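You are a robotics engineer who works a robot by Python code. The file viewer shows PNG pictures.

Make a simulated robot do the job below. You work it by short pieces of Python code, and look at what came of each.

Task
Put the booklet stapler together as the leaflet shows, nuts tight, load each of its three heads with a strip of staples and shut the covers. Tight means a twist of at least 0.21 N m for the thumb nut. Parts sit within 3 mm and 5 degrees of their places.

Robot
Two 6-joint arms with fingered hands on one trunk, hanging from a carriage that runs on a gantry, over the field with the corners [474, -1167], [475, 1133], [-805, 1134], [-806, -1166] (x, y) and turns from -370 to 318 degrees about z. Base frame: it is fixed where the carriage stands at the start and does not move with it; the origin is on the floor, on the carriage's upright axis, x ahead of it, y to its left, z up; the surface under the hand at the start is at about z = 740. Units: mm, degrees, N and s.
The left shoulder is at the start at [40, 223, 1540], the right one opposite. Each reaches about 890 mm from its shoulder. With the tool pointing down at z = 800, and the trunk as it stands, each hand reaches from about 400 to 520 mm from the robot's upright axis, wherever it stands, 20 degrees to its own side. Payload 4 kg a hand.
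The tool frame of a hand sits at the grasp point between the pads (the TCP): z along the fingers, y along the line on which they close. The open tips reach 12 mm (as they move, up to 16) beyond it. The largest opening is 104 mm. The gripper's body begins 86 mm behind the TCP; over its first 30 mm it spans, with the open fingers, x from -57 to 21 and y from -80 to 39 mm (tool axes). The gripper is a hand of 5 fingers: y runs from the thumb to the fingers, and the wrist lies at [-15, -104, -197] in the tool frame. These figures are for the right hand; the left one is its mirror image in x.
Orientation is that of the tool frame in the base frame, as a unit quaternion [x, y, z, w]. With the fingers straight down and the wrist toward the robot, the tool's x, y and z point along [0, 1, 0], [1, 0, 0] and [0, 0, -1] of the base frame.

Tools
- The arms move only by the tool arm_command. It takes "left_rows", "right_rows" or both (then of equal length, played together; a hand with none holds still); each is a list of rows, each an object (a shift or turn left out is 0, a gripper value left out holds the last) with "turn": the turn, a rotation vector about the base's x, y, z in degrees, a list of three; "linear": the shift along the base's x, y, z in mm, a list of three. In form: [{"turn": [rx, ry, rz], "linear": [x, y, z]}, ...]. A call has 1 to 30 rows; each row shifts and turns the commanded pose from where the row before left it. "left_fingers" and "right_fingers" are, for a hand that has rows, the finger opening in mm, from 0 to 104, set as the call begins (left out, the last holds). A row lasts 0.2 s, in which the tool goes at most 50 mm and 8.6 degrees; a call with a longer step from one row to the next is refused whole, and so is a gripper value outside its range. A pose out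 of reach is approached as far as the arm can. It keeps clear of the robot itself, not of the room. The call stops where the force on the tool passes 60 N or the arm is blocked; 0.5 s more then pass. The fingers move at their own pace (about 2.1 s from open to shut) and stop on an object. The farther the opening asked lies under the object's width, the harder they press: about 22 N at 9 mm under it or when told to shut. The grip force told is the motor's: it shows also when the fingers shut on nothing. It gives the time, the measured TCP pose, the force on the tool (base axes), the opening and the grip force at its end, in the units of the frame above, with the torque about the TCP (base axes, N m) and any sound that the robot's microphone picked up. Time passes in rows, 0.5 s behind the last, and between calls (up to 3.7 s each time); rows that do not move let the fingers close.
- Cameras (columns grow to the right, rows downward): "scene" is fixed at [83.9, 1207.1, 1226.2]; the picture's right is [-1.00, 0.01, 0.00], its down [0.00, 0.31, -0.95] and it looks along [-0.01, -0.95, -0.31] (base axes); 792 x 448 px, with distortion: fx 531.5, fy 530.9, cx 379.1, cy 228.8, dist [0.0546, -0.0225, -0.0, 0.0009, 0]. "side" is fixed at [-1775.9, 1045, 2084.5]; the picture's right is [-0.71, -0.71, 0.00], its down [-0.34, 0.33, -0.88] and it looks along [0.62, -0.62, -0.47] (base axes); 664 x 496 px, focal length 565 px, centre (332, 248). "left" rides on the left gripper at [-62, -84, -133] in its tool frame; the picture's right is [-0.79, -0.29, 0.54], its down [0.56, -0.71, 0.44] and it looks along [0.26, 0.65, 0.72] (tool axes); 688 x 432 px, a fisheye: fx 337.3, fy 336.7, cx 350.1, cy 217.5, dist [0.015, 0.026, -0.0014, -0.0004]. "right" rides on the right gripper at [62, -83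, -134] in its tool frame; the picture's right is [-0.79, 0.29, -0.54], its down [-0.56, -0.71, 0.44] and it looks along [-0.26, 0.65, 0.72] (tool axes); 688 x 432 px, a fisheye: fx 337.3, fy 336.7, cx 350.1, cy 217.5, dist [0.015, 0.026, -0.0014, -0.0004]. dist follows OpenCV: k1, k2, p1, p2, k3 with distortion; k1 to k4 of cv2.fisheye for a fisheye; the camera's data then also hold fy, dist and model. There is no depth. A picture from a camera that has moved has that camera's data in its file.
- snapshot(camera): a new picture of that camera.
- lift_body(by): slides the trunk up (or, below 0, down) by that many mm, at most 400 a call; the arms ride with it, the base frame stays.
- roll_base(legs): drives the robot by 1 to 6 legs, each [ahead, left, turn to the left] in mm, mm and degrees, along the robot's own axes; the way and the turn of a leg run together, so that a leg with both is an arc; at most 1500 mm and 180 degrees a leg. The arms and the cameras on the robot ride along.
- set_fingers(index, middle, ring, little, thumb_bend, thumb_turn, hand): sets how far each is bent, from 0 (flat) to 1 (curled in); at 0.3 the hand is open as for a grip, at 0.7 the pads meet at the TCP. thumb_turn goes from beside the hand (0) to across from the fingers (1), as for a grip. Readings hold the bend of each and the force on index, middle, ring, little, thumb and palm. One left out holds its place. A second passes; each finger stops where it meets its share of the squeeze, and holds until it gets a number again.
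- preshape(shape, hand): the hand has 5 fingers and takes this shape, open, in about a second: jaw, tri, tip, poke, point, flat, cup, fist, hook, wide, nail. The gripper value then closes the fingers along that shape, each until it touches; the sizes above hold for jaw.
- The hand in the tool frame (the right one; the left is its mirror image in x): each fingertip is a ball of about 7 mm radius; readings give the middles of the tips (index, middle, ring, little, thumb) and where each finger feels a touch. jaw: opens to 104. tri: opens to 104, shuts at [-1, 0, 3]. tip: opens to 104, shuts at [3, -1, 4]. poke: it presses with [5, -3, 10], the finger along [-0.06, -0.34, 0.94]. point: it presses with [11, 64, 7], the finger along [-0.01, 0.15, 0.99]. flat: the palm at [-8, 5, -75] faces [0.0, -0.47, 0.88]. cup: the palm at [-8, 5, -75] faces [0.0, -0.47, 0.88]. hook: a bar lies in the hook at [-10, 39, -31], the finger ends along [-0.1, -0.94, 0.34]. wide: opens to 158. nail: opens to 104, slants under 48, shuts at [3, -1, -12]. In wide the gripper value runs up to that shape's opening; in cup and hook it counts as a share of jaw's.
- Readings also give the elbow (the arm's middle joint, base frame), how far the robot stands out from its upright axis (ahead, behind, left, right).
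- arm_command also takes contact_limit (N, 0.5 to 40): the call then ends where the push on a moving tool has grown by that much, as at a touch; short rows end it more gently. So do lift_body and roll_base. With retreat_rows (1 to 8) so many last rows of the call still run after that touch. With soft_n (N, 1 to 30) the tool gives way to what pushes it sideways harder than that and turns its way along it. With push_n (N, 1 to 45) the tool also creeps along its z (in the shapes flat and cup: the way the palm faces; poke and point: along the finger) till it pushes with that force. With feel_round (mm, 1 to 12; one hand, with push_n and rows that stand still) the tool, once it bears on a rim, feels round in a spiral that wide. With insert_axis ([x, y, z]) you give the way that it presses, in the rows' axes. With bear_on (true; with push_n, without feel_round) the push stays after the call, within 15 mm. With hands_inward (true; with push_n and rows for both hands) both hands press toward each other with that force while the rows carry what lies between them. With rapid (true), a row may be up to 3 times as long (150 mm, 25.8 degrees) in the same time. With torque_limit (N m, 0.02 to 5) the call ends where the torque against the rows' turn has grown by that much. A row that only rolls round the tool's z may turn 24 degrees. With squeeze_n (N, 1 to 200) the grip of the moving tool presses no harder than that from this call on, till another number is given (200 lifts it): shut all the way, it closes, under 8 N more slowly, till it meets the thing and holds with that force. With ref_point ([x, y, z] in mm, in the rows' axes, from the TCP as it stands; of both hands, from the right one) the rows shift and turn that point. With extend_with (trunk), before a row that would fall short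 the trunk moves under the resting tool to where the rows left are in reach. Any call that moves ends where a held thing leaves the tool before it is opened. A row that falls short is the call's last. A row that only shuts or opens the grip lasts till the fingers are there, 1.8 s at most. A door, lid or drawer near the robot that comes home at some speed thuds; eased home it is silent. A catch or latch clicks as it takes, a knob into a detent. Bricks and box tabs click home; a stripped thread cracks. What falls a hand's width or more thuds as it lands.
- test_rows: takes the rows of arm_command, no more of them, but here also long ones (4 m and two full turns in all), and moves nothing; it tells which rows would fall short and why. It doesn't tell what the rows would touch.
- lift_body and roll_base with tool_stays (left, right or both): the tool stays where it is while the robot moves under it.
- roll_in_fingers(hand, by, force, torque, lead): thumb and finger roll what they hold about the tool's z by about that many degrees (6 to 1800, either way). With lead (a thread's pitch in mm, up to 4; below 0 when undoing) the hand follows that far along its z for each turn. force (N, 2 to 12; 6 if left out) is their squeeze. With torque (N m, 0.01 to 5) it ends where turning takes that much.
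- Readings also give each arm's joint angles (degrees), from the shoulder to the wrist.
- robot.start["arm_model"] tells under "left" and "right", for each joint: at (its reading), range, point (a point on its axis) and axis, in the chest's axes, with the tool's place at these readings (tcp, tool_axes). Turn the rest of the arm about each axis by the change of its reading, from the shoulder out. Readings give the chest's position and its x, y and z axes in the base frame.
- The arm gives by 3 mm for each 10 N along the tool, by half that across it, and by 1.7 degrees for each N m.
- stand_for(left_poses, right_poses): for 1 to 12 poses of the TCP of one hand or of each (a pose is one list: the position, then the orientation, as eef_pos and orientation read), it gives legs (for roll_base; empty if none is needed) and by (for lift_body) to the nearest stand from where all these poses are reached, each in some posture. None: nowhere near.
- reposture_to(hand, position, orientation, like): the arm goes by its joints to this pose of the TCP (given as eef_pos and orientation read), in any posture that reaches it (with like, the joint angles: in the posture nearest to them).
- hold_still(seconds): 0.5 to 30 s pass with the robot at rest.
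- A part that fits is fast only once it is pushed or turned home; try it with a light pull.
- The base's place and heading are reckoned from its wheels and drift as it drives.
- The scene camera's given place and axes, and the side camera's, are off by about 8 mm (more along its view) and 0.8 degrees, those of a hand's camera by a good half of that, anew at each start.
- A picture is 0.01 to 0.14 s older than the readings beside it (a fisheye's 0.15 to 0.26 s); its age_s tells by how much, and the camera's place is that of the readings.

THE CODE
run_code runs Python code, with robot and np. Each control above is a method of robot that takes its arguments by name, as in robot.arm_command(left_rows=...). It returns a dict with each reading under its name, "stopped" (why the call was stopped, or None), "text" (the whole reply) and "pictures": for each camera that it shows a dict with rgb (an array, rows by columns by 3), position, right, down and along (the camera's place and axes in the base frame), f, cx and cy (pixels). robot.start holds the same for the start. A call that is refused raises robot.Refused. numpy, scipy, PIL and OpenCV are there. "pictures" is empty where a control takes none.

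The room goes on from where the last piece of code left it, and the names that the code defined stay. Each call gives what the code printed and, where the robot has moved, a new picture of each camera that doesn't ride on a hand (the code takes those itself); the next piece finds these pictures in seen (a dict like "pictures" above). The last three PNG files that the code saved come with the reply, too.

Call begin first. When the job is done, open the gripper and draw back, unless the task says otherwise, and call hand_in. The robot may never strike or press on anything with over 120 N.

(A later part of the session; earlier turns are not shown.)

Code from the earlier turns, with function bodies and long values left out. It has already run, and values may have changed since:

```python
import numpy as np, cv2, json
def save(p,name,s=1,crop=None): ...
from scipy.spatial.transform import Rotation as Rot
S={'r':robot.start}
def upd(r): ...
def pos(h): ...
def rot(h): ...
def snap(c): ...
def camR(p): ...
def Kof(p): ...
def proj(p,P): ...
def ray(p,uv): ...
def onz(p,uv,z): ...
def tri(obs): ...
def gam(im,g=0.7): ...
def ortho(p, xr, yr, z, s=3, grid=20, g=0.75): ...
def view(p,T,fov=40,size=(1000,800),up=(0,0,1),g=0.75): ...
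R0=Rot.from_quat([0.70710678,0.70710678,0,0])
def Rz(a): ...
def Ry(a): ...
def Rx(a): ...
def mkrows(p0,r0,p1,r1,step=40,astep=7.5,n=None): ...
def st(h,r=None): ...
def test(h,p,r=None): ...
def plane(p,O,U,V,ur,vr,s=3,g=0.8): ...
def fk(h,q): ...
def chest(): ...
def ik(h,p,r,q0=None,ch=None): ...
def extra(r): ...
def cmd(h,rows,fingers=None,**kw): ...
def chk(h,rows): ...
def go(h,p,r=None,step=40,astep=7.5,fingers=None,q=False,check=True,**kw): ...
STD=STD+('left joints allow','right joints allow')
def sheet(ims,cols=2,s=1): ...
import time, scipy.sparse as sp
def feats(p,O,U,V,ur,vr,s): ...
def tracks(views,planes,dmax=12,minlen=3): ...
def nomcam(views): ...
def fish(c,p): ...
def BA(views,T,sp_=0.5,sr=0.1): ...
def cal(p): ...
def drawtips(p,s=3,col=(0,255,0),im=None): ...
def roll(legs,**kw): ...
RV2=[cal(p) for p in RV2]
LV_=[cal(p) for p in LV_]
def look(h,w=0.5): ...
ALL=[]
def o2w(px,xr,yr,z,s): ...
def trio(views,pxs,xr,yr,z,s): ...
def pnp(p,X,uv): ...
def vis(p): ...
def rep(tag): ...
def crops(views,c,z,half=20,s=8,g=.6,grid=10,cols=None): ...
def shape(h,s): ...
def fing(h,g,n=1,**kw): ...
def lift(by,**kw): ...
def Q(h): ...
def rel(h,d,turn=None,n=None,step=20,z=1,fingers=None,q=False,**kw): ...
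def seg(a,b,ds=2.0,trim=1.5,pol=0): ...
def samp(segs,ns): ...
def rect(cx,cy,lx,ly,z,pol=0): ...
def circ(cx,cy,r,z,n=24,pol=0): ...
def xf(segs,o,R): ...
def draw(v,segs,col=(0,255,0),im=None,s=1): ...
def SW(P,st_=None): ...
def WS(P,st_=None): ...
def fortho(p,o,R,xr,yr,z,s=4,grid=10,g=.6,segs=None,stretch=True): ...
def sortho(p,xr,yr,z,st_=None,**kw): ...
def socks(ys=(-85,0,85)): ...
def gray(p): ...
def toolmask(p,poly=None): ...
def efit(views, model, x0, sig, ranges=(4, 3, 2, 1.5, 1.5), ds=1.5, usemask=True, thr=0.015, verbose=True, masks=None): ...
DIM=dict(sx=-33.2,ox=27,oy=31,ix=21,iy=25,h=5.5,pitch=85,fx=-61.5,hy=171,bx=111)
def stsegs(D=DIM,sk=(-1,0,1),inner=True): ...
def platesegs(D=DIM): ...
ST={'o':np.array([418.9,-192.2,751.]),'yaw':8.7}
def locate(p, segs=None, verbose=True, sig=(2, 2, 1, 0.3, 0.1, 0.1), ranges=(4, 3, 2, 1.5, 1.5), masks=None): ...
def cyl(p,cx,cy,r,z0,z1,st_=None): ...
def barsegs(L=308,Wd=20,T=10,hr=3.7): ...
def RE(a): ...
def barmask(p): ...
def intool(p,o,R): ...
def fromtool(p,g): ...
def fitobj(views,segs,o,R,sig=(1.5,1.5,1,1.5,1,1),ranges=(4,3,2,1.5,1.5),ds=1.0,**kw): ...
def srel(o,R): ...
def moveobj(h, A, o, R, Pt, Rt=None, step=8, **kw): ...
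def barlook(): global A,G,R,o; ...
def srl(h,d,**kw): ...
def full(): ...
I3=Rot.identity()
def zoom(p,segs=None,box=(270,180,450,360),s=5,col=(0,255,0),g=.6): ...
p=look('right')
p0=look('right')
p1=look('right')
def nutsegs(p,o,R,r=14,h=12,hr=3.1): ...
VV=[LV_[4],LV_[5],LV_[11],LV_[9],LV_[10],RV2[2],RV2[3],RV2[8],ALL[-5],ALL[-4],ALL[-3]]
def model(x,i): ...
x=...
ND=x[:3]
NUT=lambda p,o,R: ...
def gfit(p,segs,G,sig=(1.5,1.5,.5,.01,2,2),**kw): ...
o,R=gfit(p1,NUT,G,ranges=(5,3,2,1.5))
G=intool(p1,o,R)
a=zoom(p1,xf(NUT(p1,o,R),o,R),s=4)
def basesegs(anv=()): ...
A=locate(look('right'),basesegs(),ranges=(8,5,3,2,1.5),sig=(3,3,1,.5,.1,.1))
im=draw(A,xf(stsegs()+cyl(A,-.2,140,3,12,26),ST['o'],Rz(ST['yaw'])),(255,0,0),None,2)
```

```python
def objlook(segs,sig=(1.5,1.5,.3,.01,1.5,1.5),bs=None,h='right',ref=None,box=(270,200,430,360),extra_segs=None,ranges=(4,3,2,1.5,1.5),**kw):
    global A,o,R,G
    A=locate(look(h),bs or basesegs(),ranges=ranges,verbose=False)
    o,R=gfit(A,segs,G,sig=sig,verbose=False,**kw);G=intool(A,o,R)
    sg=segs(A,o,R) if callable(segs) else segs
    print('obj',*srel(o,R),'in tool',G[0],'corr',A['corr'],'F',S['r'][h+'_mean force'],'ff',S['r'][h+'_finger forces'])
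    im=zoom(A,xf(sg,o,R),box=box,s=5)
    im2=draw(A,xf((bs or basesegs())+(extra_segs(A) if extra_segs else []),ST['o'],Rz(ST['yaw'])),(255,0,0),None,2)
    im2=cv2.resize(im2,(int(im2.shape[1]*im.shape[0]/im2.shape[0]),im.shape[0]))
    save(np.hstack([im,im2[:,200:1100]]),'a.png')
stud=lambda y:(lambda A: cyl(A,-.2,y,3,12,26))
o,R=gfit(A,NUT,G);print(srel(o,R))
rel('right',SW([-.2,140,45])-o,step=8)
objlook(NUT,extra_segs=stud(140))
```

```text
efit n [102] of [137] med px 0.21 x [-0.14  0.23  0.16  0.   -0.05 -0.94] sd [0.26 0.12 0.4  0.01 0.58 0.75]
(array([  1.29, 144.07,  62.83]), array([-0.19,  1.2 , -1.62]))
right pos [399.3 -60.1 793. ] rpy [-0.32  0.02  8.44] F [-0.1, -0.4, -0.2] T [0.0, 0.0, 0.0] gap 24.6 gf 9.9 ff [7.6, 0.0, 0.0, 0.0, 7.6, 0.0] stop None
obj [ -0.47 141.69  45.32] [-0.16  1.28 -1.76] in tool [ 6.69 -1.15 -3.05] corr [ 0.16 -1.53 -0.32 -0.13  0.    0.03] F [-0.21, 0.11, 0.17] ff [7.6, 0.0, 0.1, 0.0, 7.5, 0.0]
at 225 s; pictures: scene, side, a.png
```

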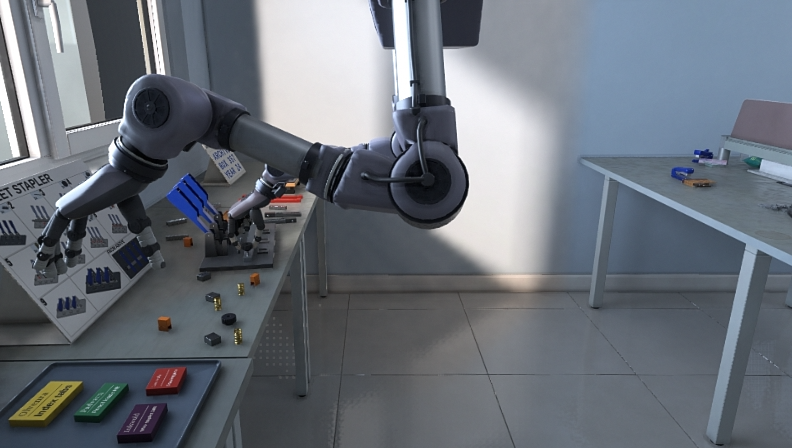

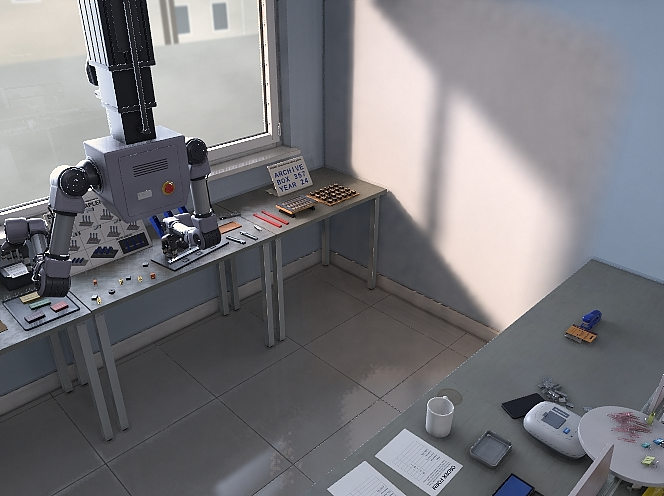

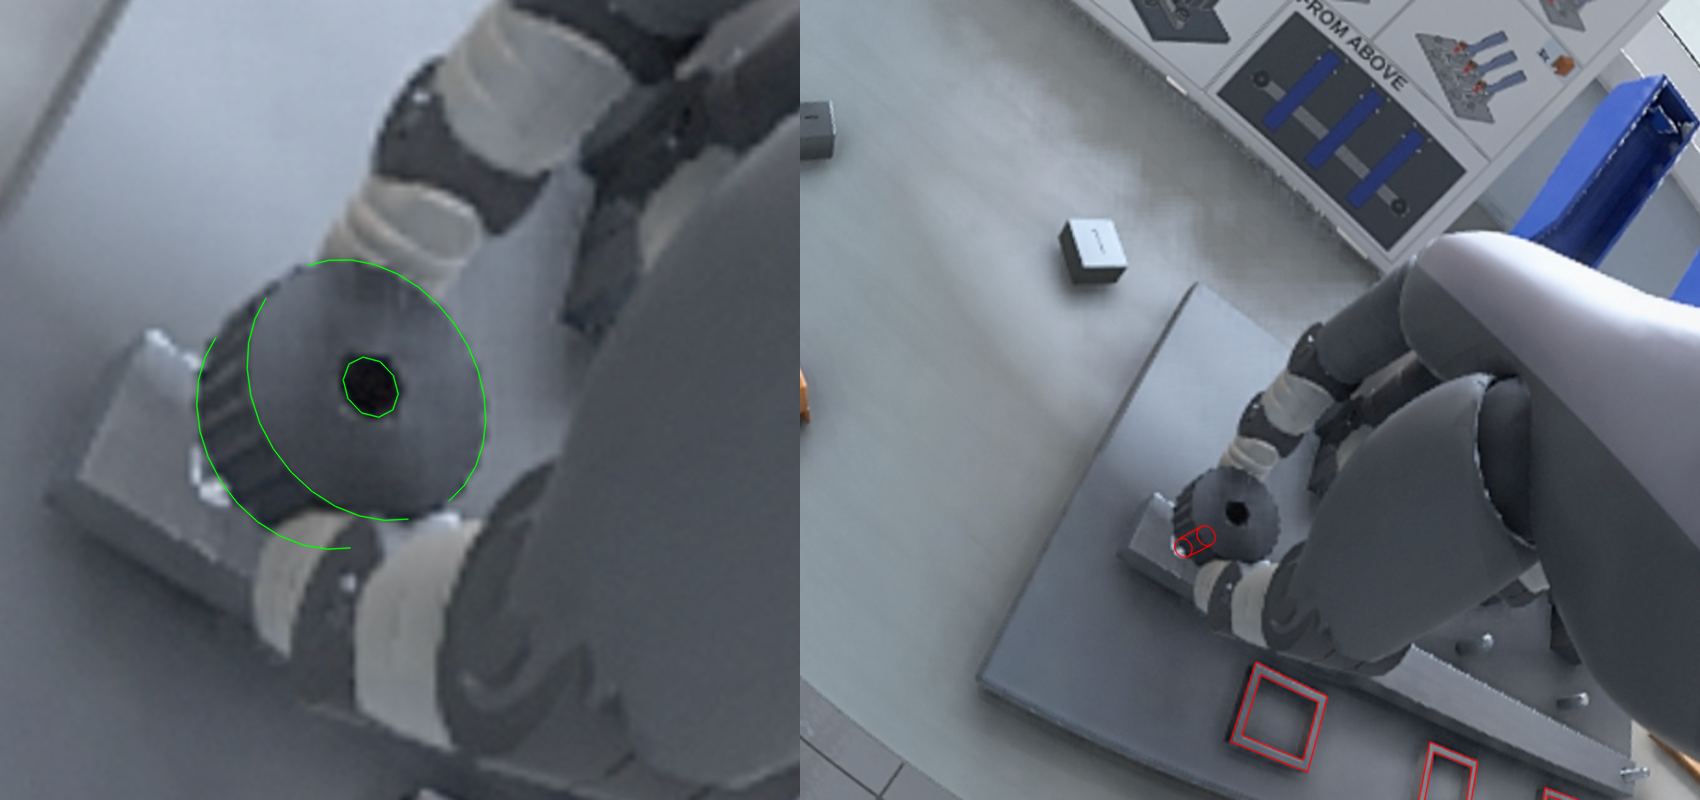

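```python
srl('right',[0.3,-1.5,-1],n=1)
objlook(NUT,extra_segs=stud(140))
srl('right',[0,0,-10],n=12,z=0,contact_limit=2)
objlook(NUT,extra_segs=stud(140))
```

```text
right pos [399.1 -61.6 791.2] rpy [-0.32  0.02  8.44] F [1.1, 0.1, 0.2] T [0.01, -0.02, 0.02] gap 24.6 gf 10.1 ff [7.6, 0.0, 0.0, 0.1, 7.6, 0.1] stop None
obj [ -0.6  140.6   44.42] [-0.19  1.67 -2.17] in tool [ 6.75 -1.18 -3.15] corr [-0.11 -1.66 -1.02 -0.11  0.01  0.06] F [-0.08, -0.12, 0.26] ff [7.6, 0.1, 0.0, 0.1, 7.7, 0.1]
right pos [398.8 -61.3 783.5] rpy [-0.32  0.02  8.44] F [-0.3, 0.6, -0.4] T [0.03, 0.04, 0.03] gap 24.6 gf 9.7 ff [7.6, 0.0, 0.1, 0.0, 7.4, 0.1] stop None
obj [ -0.74 140.41  35.54] [-0.13  1.87 -0.25] in tool [ 6.1  -1.14 -3.16] corr [-0.17 -1.9   0.08 -0.12  0.    0.  ] F [-0.03, 0.59, 0.02] ff [7.5, 0.1, 0.0, 0.0, 7.2, 0.1]
at 229 s; pictures: scene, side, a.png
```

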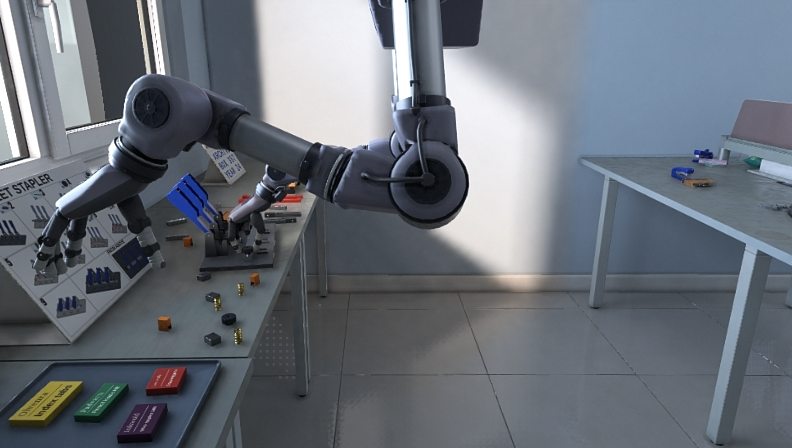

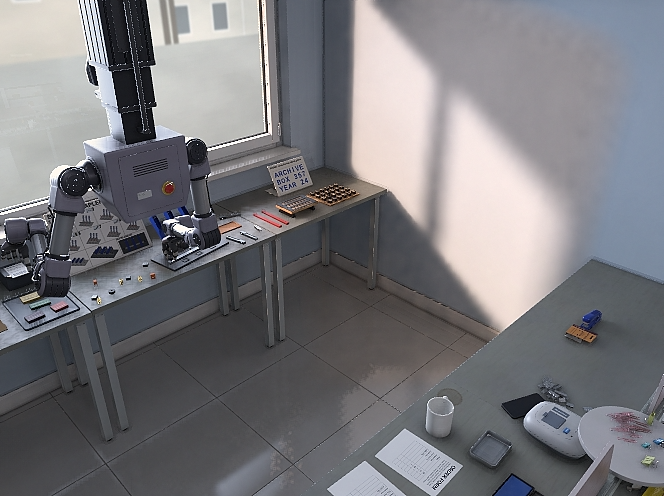

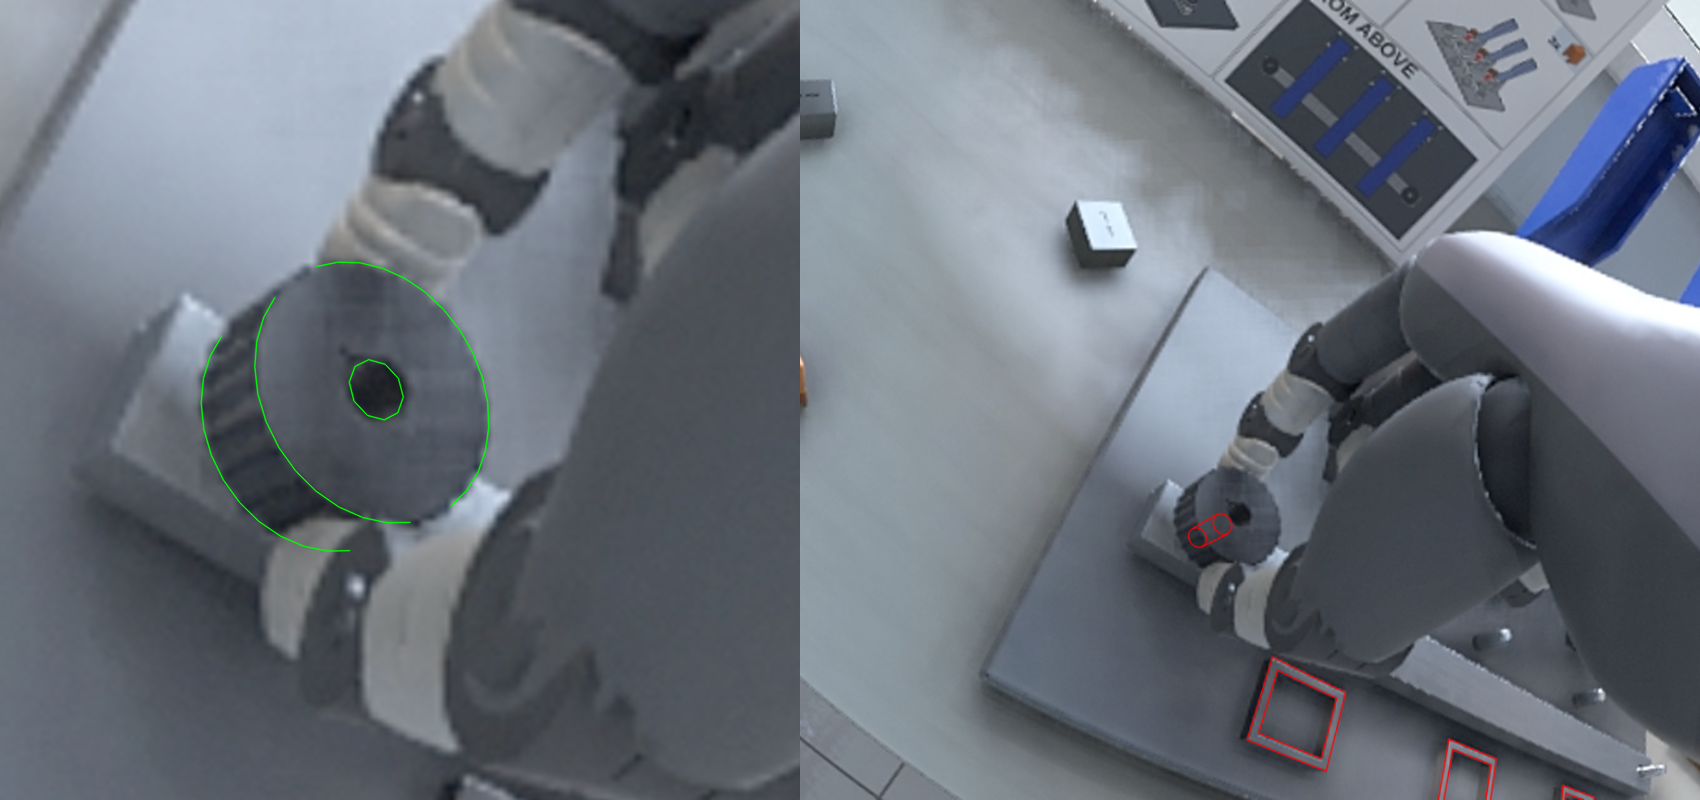

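```python
srl('right',[0,0,-8],n=10,z=0,contact_limit=2.5)
objlook(NUT,extra_segs=stud(140))
```

```text
>> stopped in row 3 (right hand): the force on the tool changed by as much as was asked; the commanded pose now lies on the row's line, as far along as the tool got
right pos [398.6 -60.  781. ] rpy [-0.41 -0.05  8.44] F [-0.2, 0.0, 0.0] T [0.02, -0.03, 0.0] gap 25.2 gf 10.1 ff [7.7, 0.1, 0.1, 0.0, 7.7, 0.0] stop stopped in row 3 (right hand): the force on the tool changed by as much as was asked; the commanded pose now lies on the row's line, as far along as the tool got
obj [ -0.83 140.52  33.82] [-0.14  0.83  0.34] in tool [ 6.12 -1.51 -3.21] corr [-0.63 -0.82 -0.67 -0.09  0.    0.05] F [-0.51, 0.13, 1.07] ff [8.2, 0.1, 0.0, 0.0, 8.2, 0.0]
at 230 s; pictures: scene, side, a.png
```

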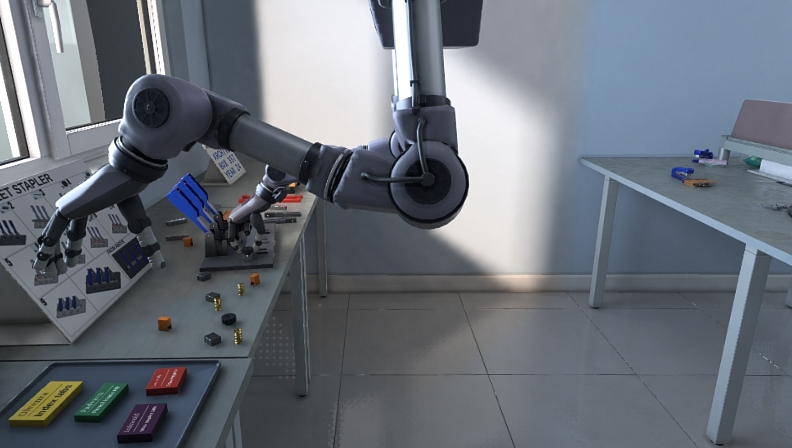

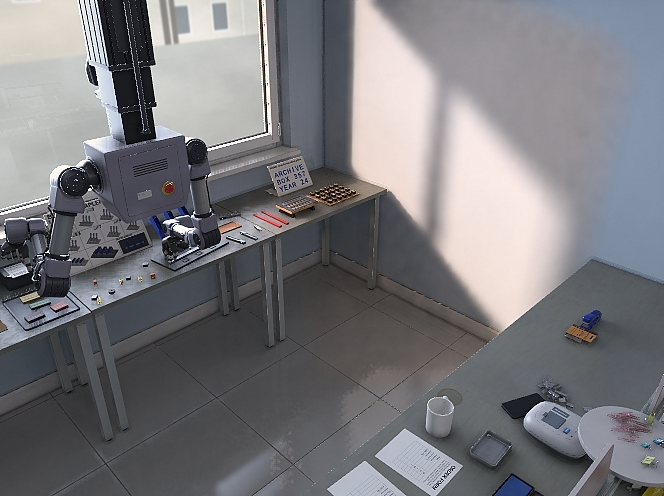

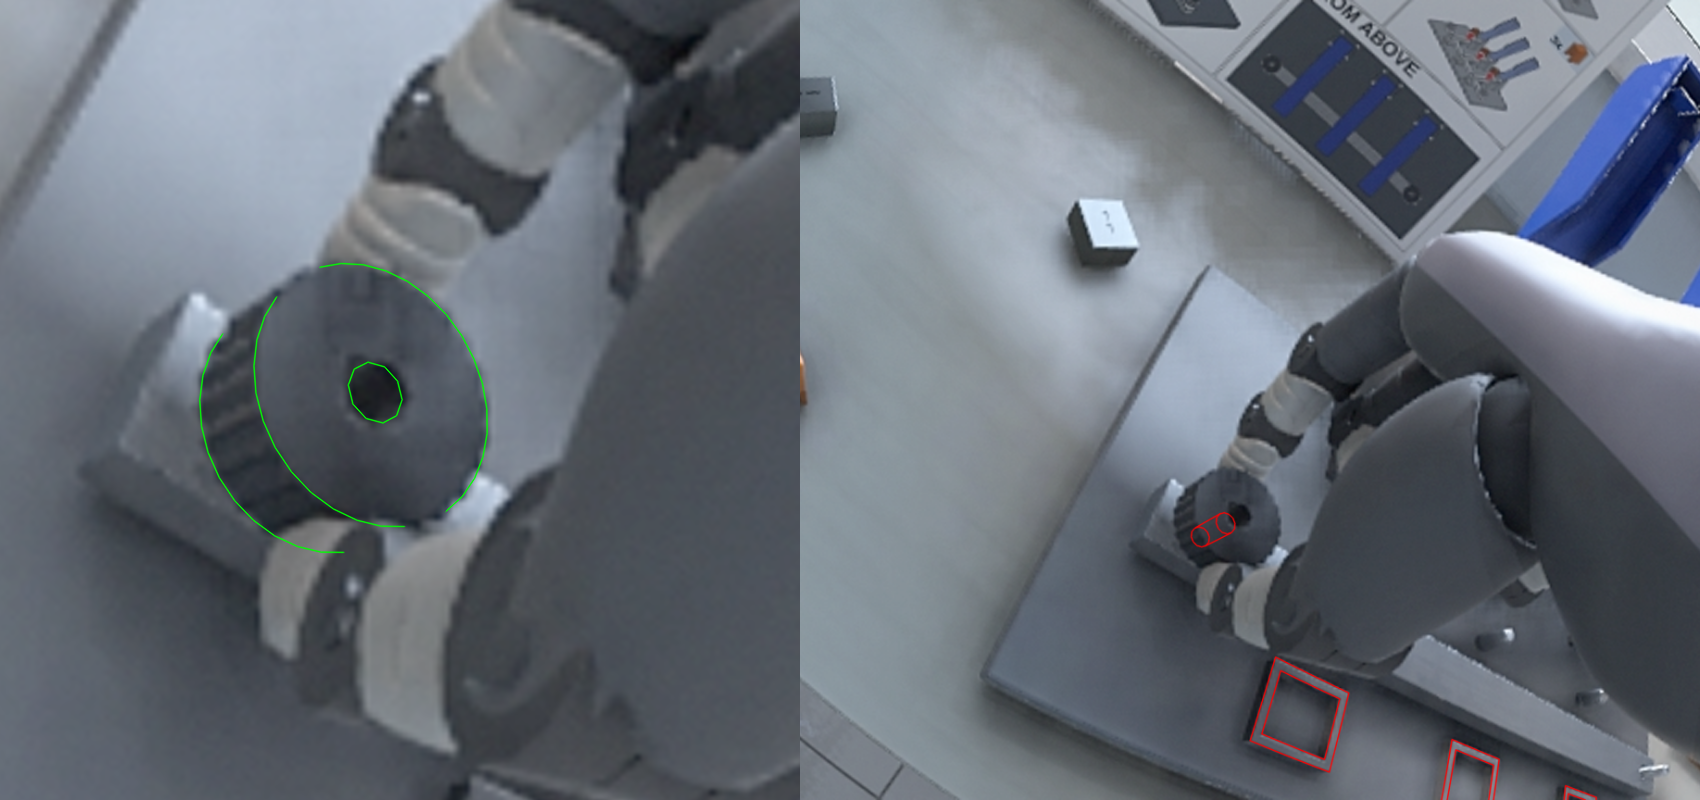

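```python
fing('right',34,n=2)
srl('right',[0.3,2.2,0],n=1)
def nutz(y,h='right'):
    global A
    A=locate(look(h),basesegs(),verbose=False)
    o,R=fitobj([A],NUT,SW([-.2,y,NZ[0]]),I3,sig=(.15,.15,3,.01,.3,.3),usemask=False,ds=.6,verbose=False,ranges=(5,3,2,1.5))
    NZ[0]=WS(o)[2];print('nut',WS(o),'in tool',intool(A,o,R)[0],'corr',A['corr'])
    return zoom(A,xf(NUT(A,o,R),o,R),box=(270,200,430,360),s=4)
NZ=[33.]
a=nutz(140)
r=upd(robot.roll_in_fingers(hand='right',by=360,force=6,torque=0.12,lead=1));print(r['text'])
b=nutz(140);save(np.hstack([a,b]),'a.png')
```

```text
right pos [398.8 -60.8 779.8] rpy [-0.32  0.02  8.44] F [0.4, 0.0, 0.4] T [0.0, -0.04, -0.01] gap 33.0 gf 0.0 ff [0.0, 0.1, 0.0, 0.0, 0.0, 0.1] stop None
nut [ -0.31 140.07  32.87] in tool [ 4.73 -1.12 -2.39] corr [-0.42 -2.37 -1.72 -0.12  0.01  0.08]
clock: 262.9
left_eef_pos: [421.4, 547.7, 981.1]
left_orientation: [0.713, 0.701, 0.0, 0.0]
left_force: [0.1, -0.8, 0.5]
left_mean force: [-0.19, -0.23, 0.08]
left_ft_torque: [-0.03, -0.02, 0.0]
left_finger_gap: 104.1
left_gripper_force: 0.0
left_shape: jaw
left_bend: [0.3, 0.3, 0.3, 0.3, 0.3, 0.98]
left_finger forces: [0.0, 0.0, 0.0, 0.0, 0.0, 0.0]
left_fingertips: [[-10.7, 58.8, 3.1], [9.6, 59.0, 4.2], [31.1, 58.1, 0.0], [55.2, 55.3, -18.4], [-0.2, -59.2, 2.4]]
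left_joint angles: [-11.6, 23.5, 0.0, 125.2, 15.6, -74.9, 14.3]
left_elbow: [10.7, 572.3, 1087.8]
right_eef_pos: [396.6, -53.4, 780.6]
right_orientation: [0.653, 0.758, -0.002, 0.001]
right_force: [0.7, -1.1, 0.9]
right_mean force: [0.33, -0.08, 0.07]
right_ft_torque: [-0.02, -0.02, -0.01]
right_finger_gap: 27.1
right_gripper_force: 0.1
right_shape: tip
right_bend: [0.59, 0.93, 0.95, 0.96, 0.59, 1.0]
right_finger forces: [0.0, 0.0, 0.0, 0.1, 0.1, 0.0]
right_fingertips: [[7.3, 20.1, 3.9], [-9.9, -3.6, -47.6], [-25.6, -6.7, -56.0], [-41.9, -9.1, -62.4], [-1.1, -23.7, 2.7]]
right_joint angles: [-11.2, 0.4, 0.0, 93.7, 8.6, -46.3, -13.9]
right_elbow: [-4.3, -15.0, 1057.4]
trunk travel left (down, up): [-573.0, 227.0]
robot x, y, heading: [-2.8, 214.4, -1.4]
stands out: [491.0, 94.0, 429.0, 328.0]
chest position: [-2.2, 212.1, 1399.8]
chest axes: [[0.9997, -0.0255, 0.0], [0.0255, 0.9997, 0.0], [0.0, 0.0, 1.0]]
fingers rolled: 360.0
strokes: 3
nut [ -0.19 140.11  31.99] in tool [-1.95  1.06 -2.1 ] corr [ 0.42 -1.42 -0.28 -0.24  0.    0.03]
at 263 s; pictures: scene, side, a.png
```

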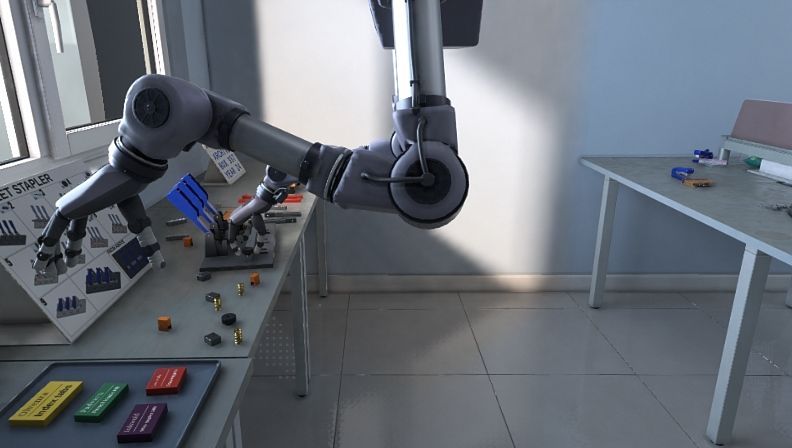

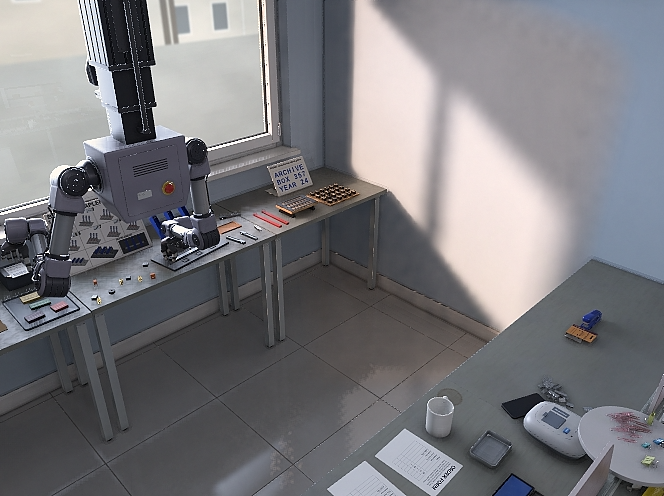

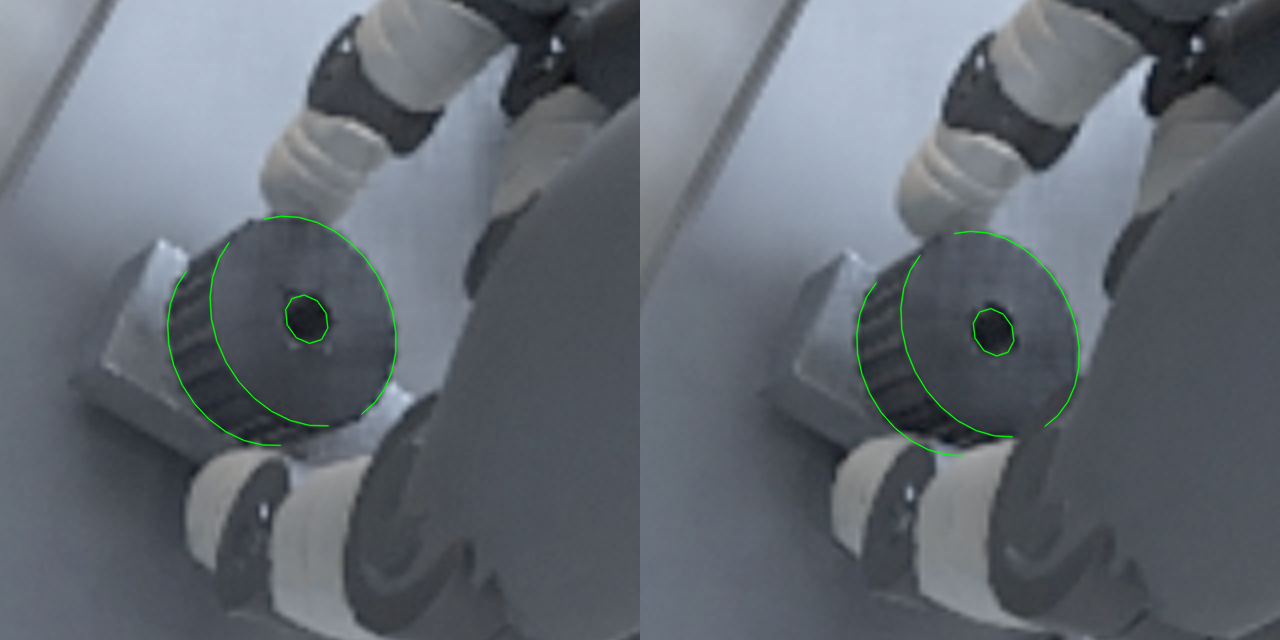

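```python
def extra(r):
    for l in r['text'].split('\n'):
        if l and not l.startswith(STD): print('  >>',l)
def recentre(y,tx=2.5,ty=-.8,tz=-2.3,h='right'):
    g=intool(A,SW([-.2,y,NZ[0]]),I3)[0]
    d=Rot.from_quat(A['q']).apply(g-np.array([tx,ty,tz]))
    rel(h,d,n=2,q=True)
def turn(by,tq,force=6,lead=1,h='right'):
    r=upd(robot.roll_in_fingers(hand=h,by=by,force=force,torque=tq,lead=lead));extra(r);st(h);return r
fing('right',35,n=1);recentre(140);a=nutz(140)
t=time.time();turn(360,0.12);print(time.time()-t)
b=nutz(140);save(np.hstack([a,b]),'a.png')
```

```text
nut [ -0.23 140.17  32.02] in tool [ 3.07 -0.81 -2.92] corr [-1.45 -2.29 -0.2  -0.25  0.01  0.03]
  >> fingers rolled: 360.0
  >> strokes: 3
right pos [394.7 -53.3 778.9] rpy [-0.12  0.5   9.24] F [0.4, -1.0, -0.3] T [0.03, 0.0, -0.01] gap 27.7 gf 0.0 ff [0.0, 0.0, 0.1, 0.0, 0.1, 0.0] stop None
19.38913345336914
nut [ -0.16 140.08  30.88] in tool [-1.49  2.68 -2.47] corr [ 0.05 -0.58 -0.53  0.06  0.    0.03]
at 295 s; pictures: scene, side, a.png
```

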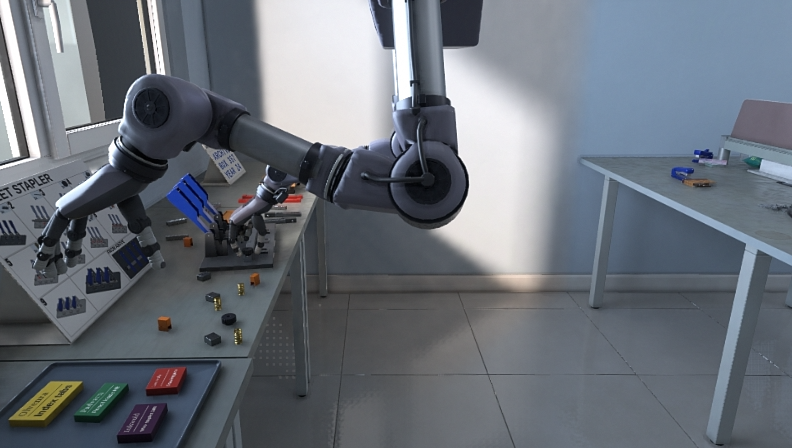

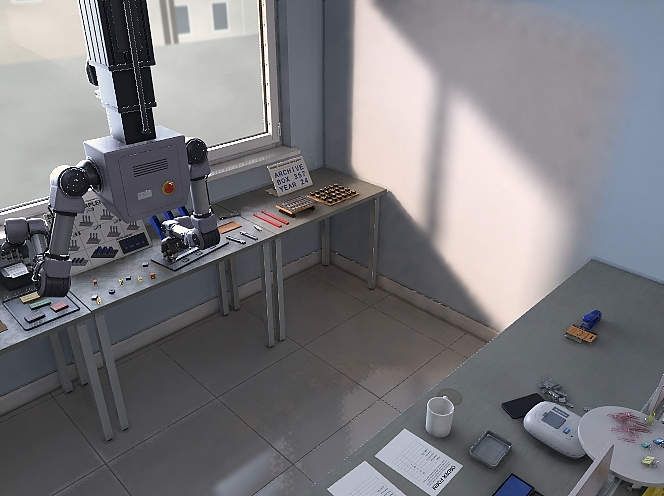

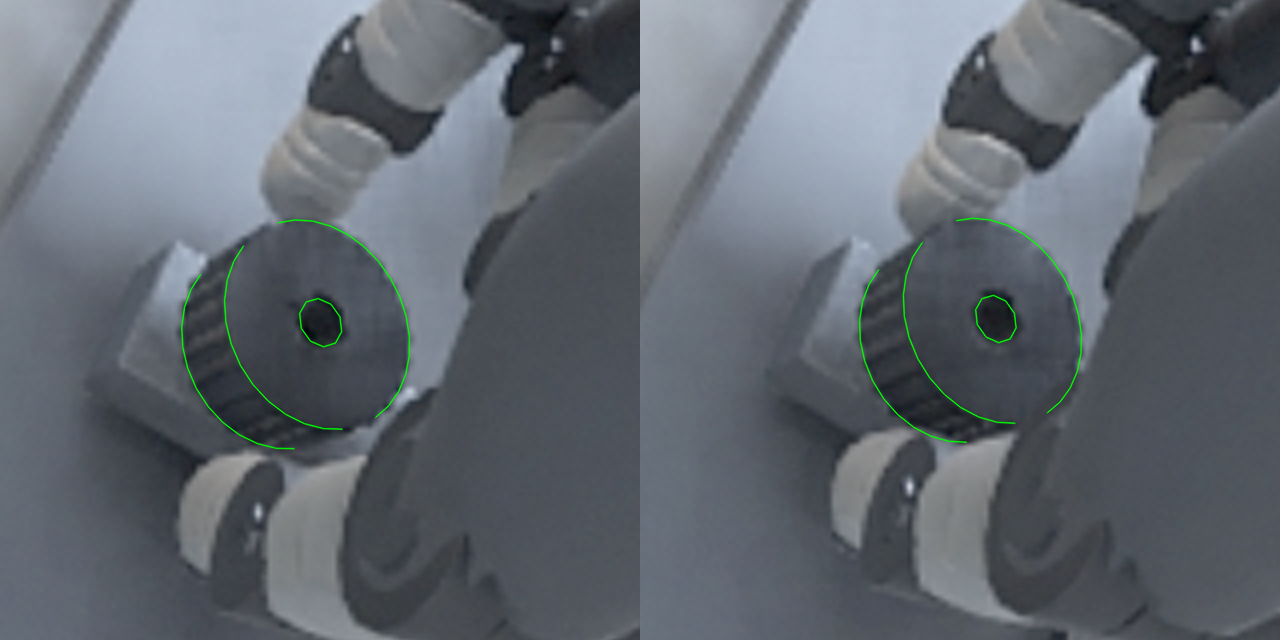

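```python
for i in range(5):
    fing('right',35,n=1);recentre(140,tz=-2 if NZ[0]>30.5 else 0)
    r=turn(360,0.12)
    b=nutz(140)
    if 'fingers rolled: 360' not in r['text']: break
save(b,'a.png')
```

```text
>> fingers rolled: 360.0
  >> strokes: 3
right pos [396.2 -53.2 778.6] rpy [-0.5  -0.12  8.92] F [1.2, -0.3, -0.2] T [-0.01, -0.02, 0.01] gap 30.2 gf 0.0 ff [0.0, 0.0, 0.1, 0.1, 0.1, 0.0] stop None
nut [ -0.16 140.1   29.92] in tool [-2.16  0.31 -2.16] corr [-0.72 -1.63 -0.14 -0.17  0.    0.02]
  >> fingers rolled: 360.0
  >> strokes: 3
right pos [395.8 -53.8 781. ] rpy [-0.19 -0.31  8.92] F [0.6, -0.1, -0.8] T [0.0, 0.0, 0.01] gap 31.9 gf 0.1 ff [0.0, 0.0, 0.1, 0.0, 0.1, 0.0] stop None
nut [ -0.24 140.01  29.01] in tool [-0.61  0.85  0.82] corr [-0.74 -0.33  0.18 -0.14 -0.   -0.01]
  >> fingers rolled: 66.0
  >> strokes: 4
  >> stopped: the twist at the wrist rose to the torque asked for
right pos [392.6 -52.7 777.7] rpy [  0.59   0.88 132.71] F [1.7, -1.9, 0.9] T [-0.01, 0.0, 0.0] gap 31.3 gf 0.1 ff [0.0, 0.0, 0.1, 0.0, 2.1, 0.0] stop the twist at the wrist rose to the torque asked for
nut [ -0.18 139.98  28.61] in tool [-1.38 -4.13 -1.52] corr [-1.14 -0.91 -0.55  0.02 -0.03 -0.06]
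at 392 s; pictures: scene, side, a.png
```

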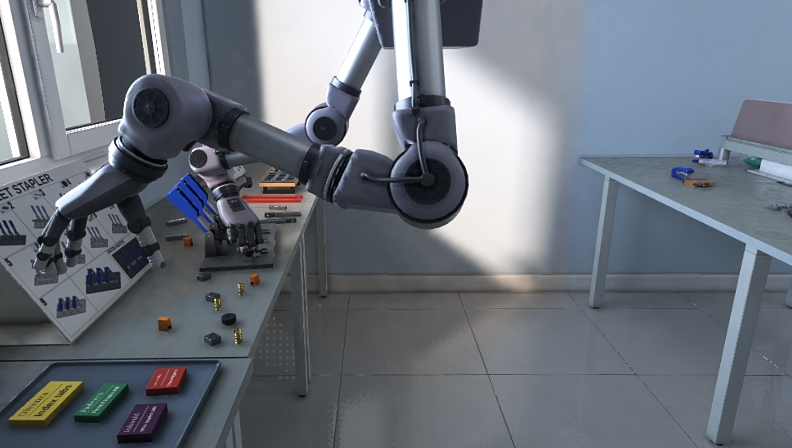

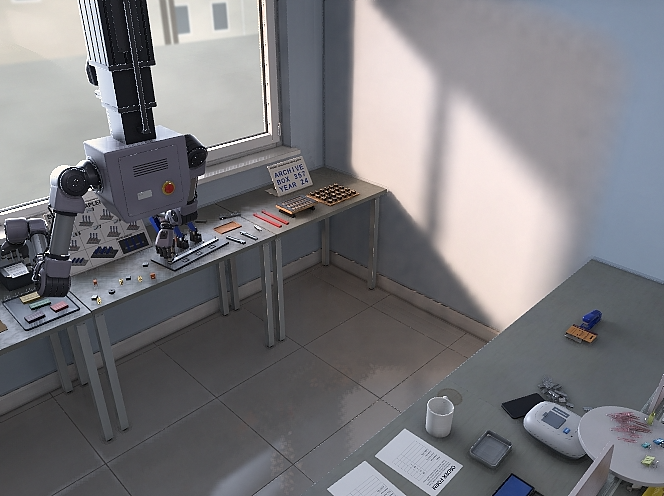

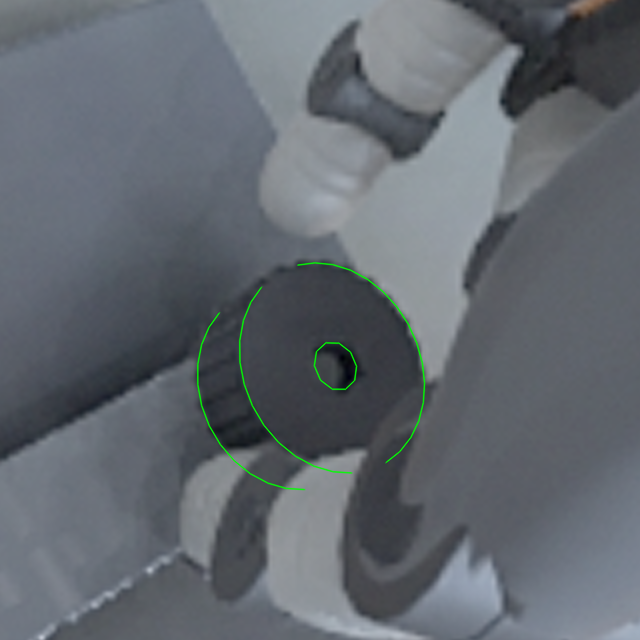

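```python
fing('right',40,n=1)
rel('right',[0,0,22],n=3)
go('right',SW([0,140,50]),Rz(30)*R0)
NZ=[28.6]
a=nutz(140);recentre(140,tx=3.3,ty=-1,tz=8);a=nutz(140);recentre(140,tx=3.3,ty=-1,tz=-1);a=nutz(140)
fing('right',5,n=3,squeeze_n=200);st('right')
b=nutz(140);save(np.hstack([a,b]),'a.png')
```

```text
right pos [391.1 -50.5 800.3] rpy [  0.55   0.77 132.46] F [0.1, 0.3, 0.1] T [-0.01, 0.01, 0.04] gap 41.1 gf 0.1 ff [0.0, 0.0, 0.1, 0.0, 0.1, 0.0] stop None
right pos [397.7 -55.6 801.3] rpy [ 0.21 -0.14 29.74] F [1.4, -0.2, 0.7] T [0.05, -0.02, 0.02] gap 41.2 gf 0.1 ff [0.1, 0.1, 0.1, 0.1, 0.0, 0.0] stop None
nut [ -0.27 139.88  29.08] in tool [ 0.09 -1.02 21.58] corr [-0.89 -1.57 -0.46 -0.09  0.    0.01]
nut [ -0.29 139.99  28.94] in tool [ 2.35 -1.03  7.35] corr [-0.22 -0.8   0.11 -0.05  0.   -0.01]
nut [ -0.23 139.99  28.67] in tool [ 4.81 -1.39 -0.63] corr [-0.71 -1.78 -0.53 -0.    0.    0.01]
right pos [400.9 -58.1 777.6] rpy [ 0.06 -0.1  29.74] F [0.3, -2.1, -0.7] T [-0.02, -0.02, -0.11] gap 20.7 gf 22.0 ff [18.4, 0.0, 0.1, 0.1, 17.6, 0.0] stop None
nut [ -0.26 139.88  28.86] in tool [ 5.29 -1.37 -1.31] corr [-0.4  -0.22 -0.95 -0.04  0.    0.01]
at 403 s; pictures: scene, side, a.png
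```

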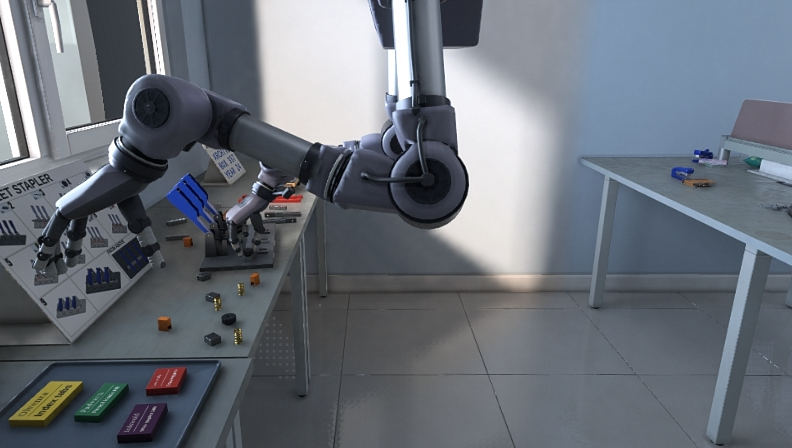

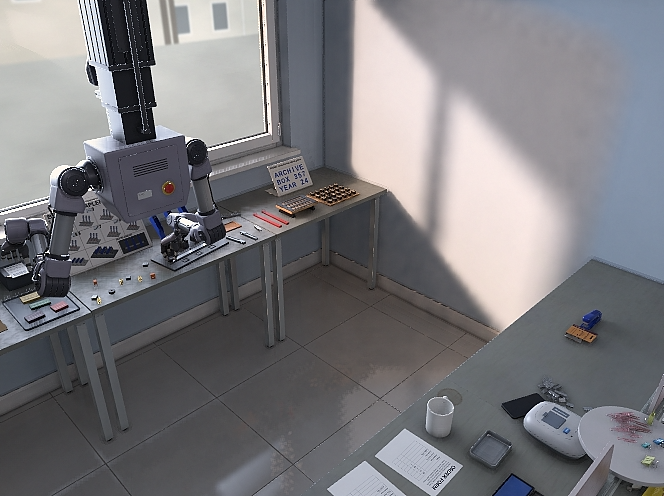

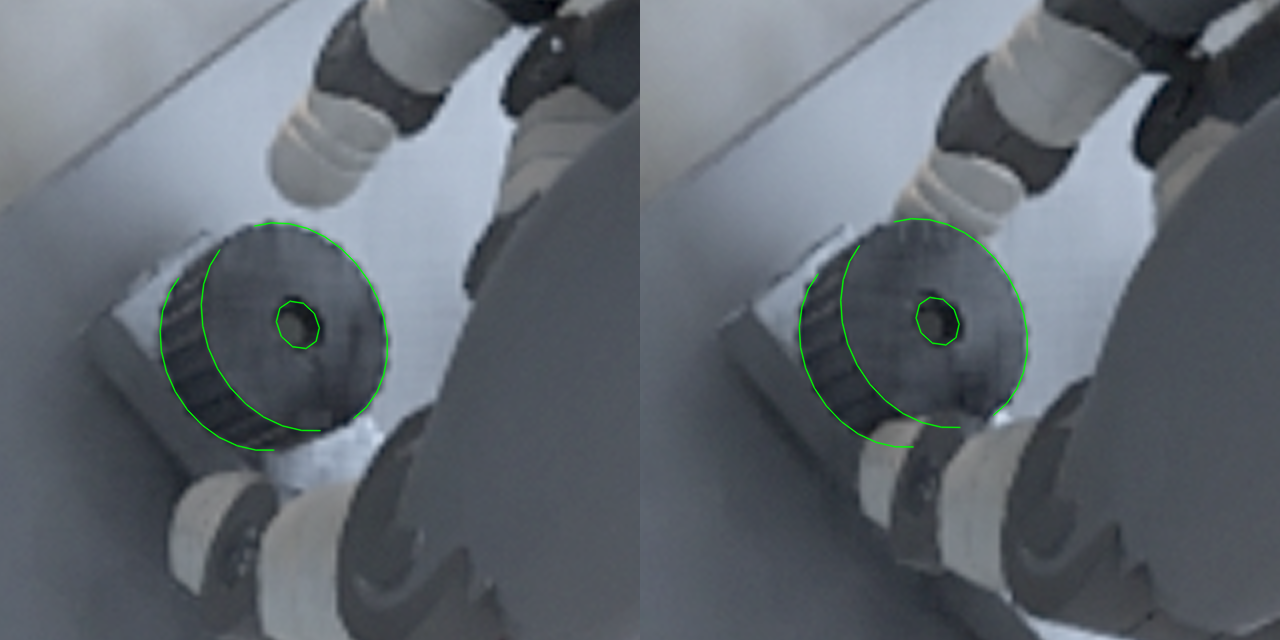

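```python
def meanft(h='right',n=4):
    T=[];F=[]
    for i in range(n):
        r=upd(robot.hold_still(seconds=.5));T.append(r[h+'_ft_torque']);F.append(r[h+'_mean force']);extra(r)
    return np.mean(F,0),np.mean(T,0)
def tighten(y,target=.31,step=4,maxn=14,h='right'):
    g=intool(A,SW([-.2,y,NZ[0]]),I3)[0]
    for i in range(maxn):
        ref=rot(h).apply(g)
        r=cmd(h,[{'linear':[0,0,0],'turn':[0,0,-step/2]}]*2,ref_point=ref.tolist())
        F,T=meanft(h,3);Tz=(T-np.cross(ref/1000,F))[2]
        print(i,'yaw %.1f'%(rot(h)*R0.inv()).as_euler('xyz',degrees=True)[2],'F',F,'T',T,'Tz %.3f'%Tz,S['r'][h+'_finger forces'],S['r'][h+'_finger_gap'])
        if Tz>=target or np.linalg.norm(F)>15: break
tighten(140)
b=nutz(140);save(b,'a.png')
```

```text
0 yaw 26.2 F [ 0.75 -3.11 -0.06] T [-0.02 -0.01  0.03] Tz 0.025 [17.3, 0.0, 0.0, 0.0, 20.1, 0.0] 20.4
1 yaw 22.6 F [ 1.42 -3.02  0.25] T [ 0.   -0.04  0.1 ] Tz 0.099 [18.0, 0.1, 0.1, 0.0, 20.5, 0.0] 19.6
2 yaw 18.4 F [ 2.51 -5.39  0.1 ] T [ 0.01 -0.03  0.1 ] Tz 0.094 [18.4, 0.1, 0.0, 0.0, 21.2, 0.0] 19.5
3 yaw 14.4 F [ 1.04 -4.78 -0.28] T [ 0.01 -0.04  0.09] Tz 0.078 [18.1, 0.0, 0.1, 0.0, 20.9, 0.1] 19.5
4 yaw 10.0 F [ 0.88 -4.86  0.04] T [ 0.   -0.05  0.12] Tz 0.115 [18.4, 0.0, 0.0, 0.0, 21.4, 0.0] 19.2
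5 yaw 6.5 F [ 0.2  -5.01  0.06] T [-0.   -0.04  0.14] Tz 0.127 [18.4, 0.0, 0.0, 0.0, 22.2, 0.1] 19.2
6 yaw 2.4 F [-0.32 -6.09 -0.3 ] T [-0.02 -0.04  0.15] Tz 0.137 [18.1, 0.1, 0.0, 0.0, 22.6, 0.1] 19.1
7 yaw -1.5 F [ 0.88 -6.16 -0.02] T [-0.01 -0.05  0.14] Tz 0.132 [18.6, 0.0, 0.0, 0.0, 21.8, 0.0] 18.9
8 yaw -5.5 F [ 0.82 -6.27  0.14] T [-0.04 -0.05  0.17] Tz 0.167 [19.0, 0.0, 0.0, 0.0, 21.7, 0.1] 19.4
9 yaw -9.8 F [-0.16 -7.68  0.04] T [-0.02 -0.03  0.17] Tz 0.163 [19.2, 0.0, 0.0, 0.0, 23.2, 0.0] 19.5
10 yaw -13.5 F [-0.67 -7.93  0.14] T [-0.03 -0.02  0.2 ] Tz 0.197 [19.3, 0.1, 0.0, 0.0, 23.1, 0.1] 19.5
11 yaw -17.5 F [ 0.08 -8.06 -0.09] T [-0.04 -0.02  0.18] Tz 0.181 [20.0, 0.1, 0.1, 0.0, 22.7, 0.0] 19.5
12 yaw -21.8 F [ 0.03 -7.2  -0.2 ] T [-0.03 -0.05  0.16] Tz 0.163 [19.6, 0.0, 0.0, 0.2, 22.2, 0.0] 19.5
13 yaw -25.7 F [-1.83 -7.73 -0.22] T [-0.04 -0.03  0.24] Tz 0.236 [19.5, 0.0, 0.0, 0.0, 23.8, 0.0] 18.4
nut [ -0.67 139.78  32.43] in tool [ 9.38 -1.64 -2.49] corr [0. 0. 0. 0. 0. 0.]
at 435 s; pictures: scene, side, a.png
```

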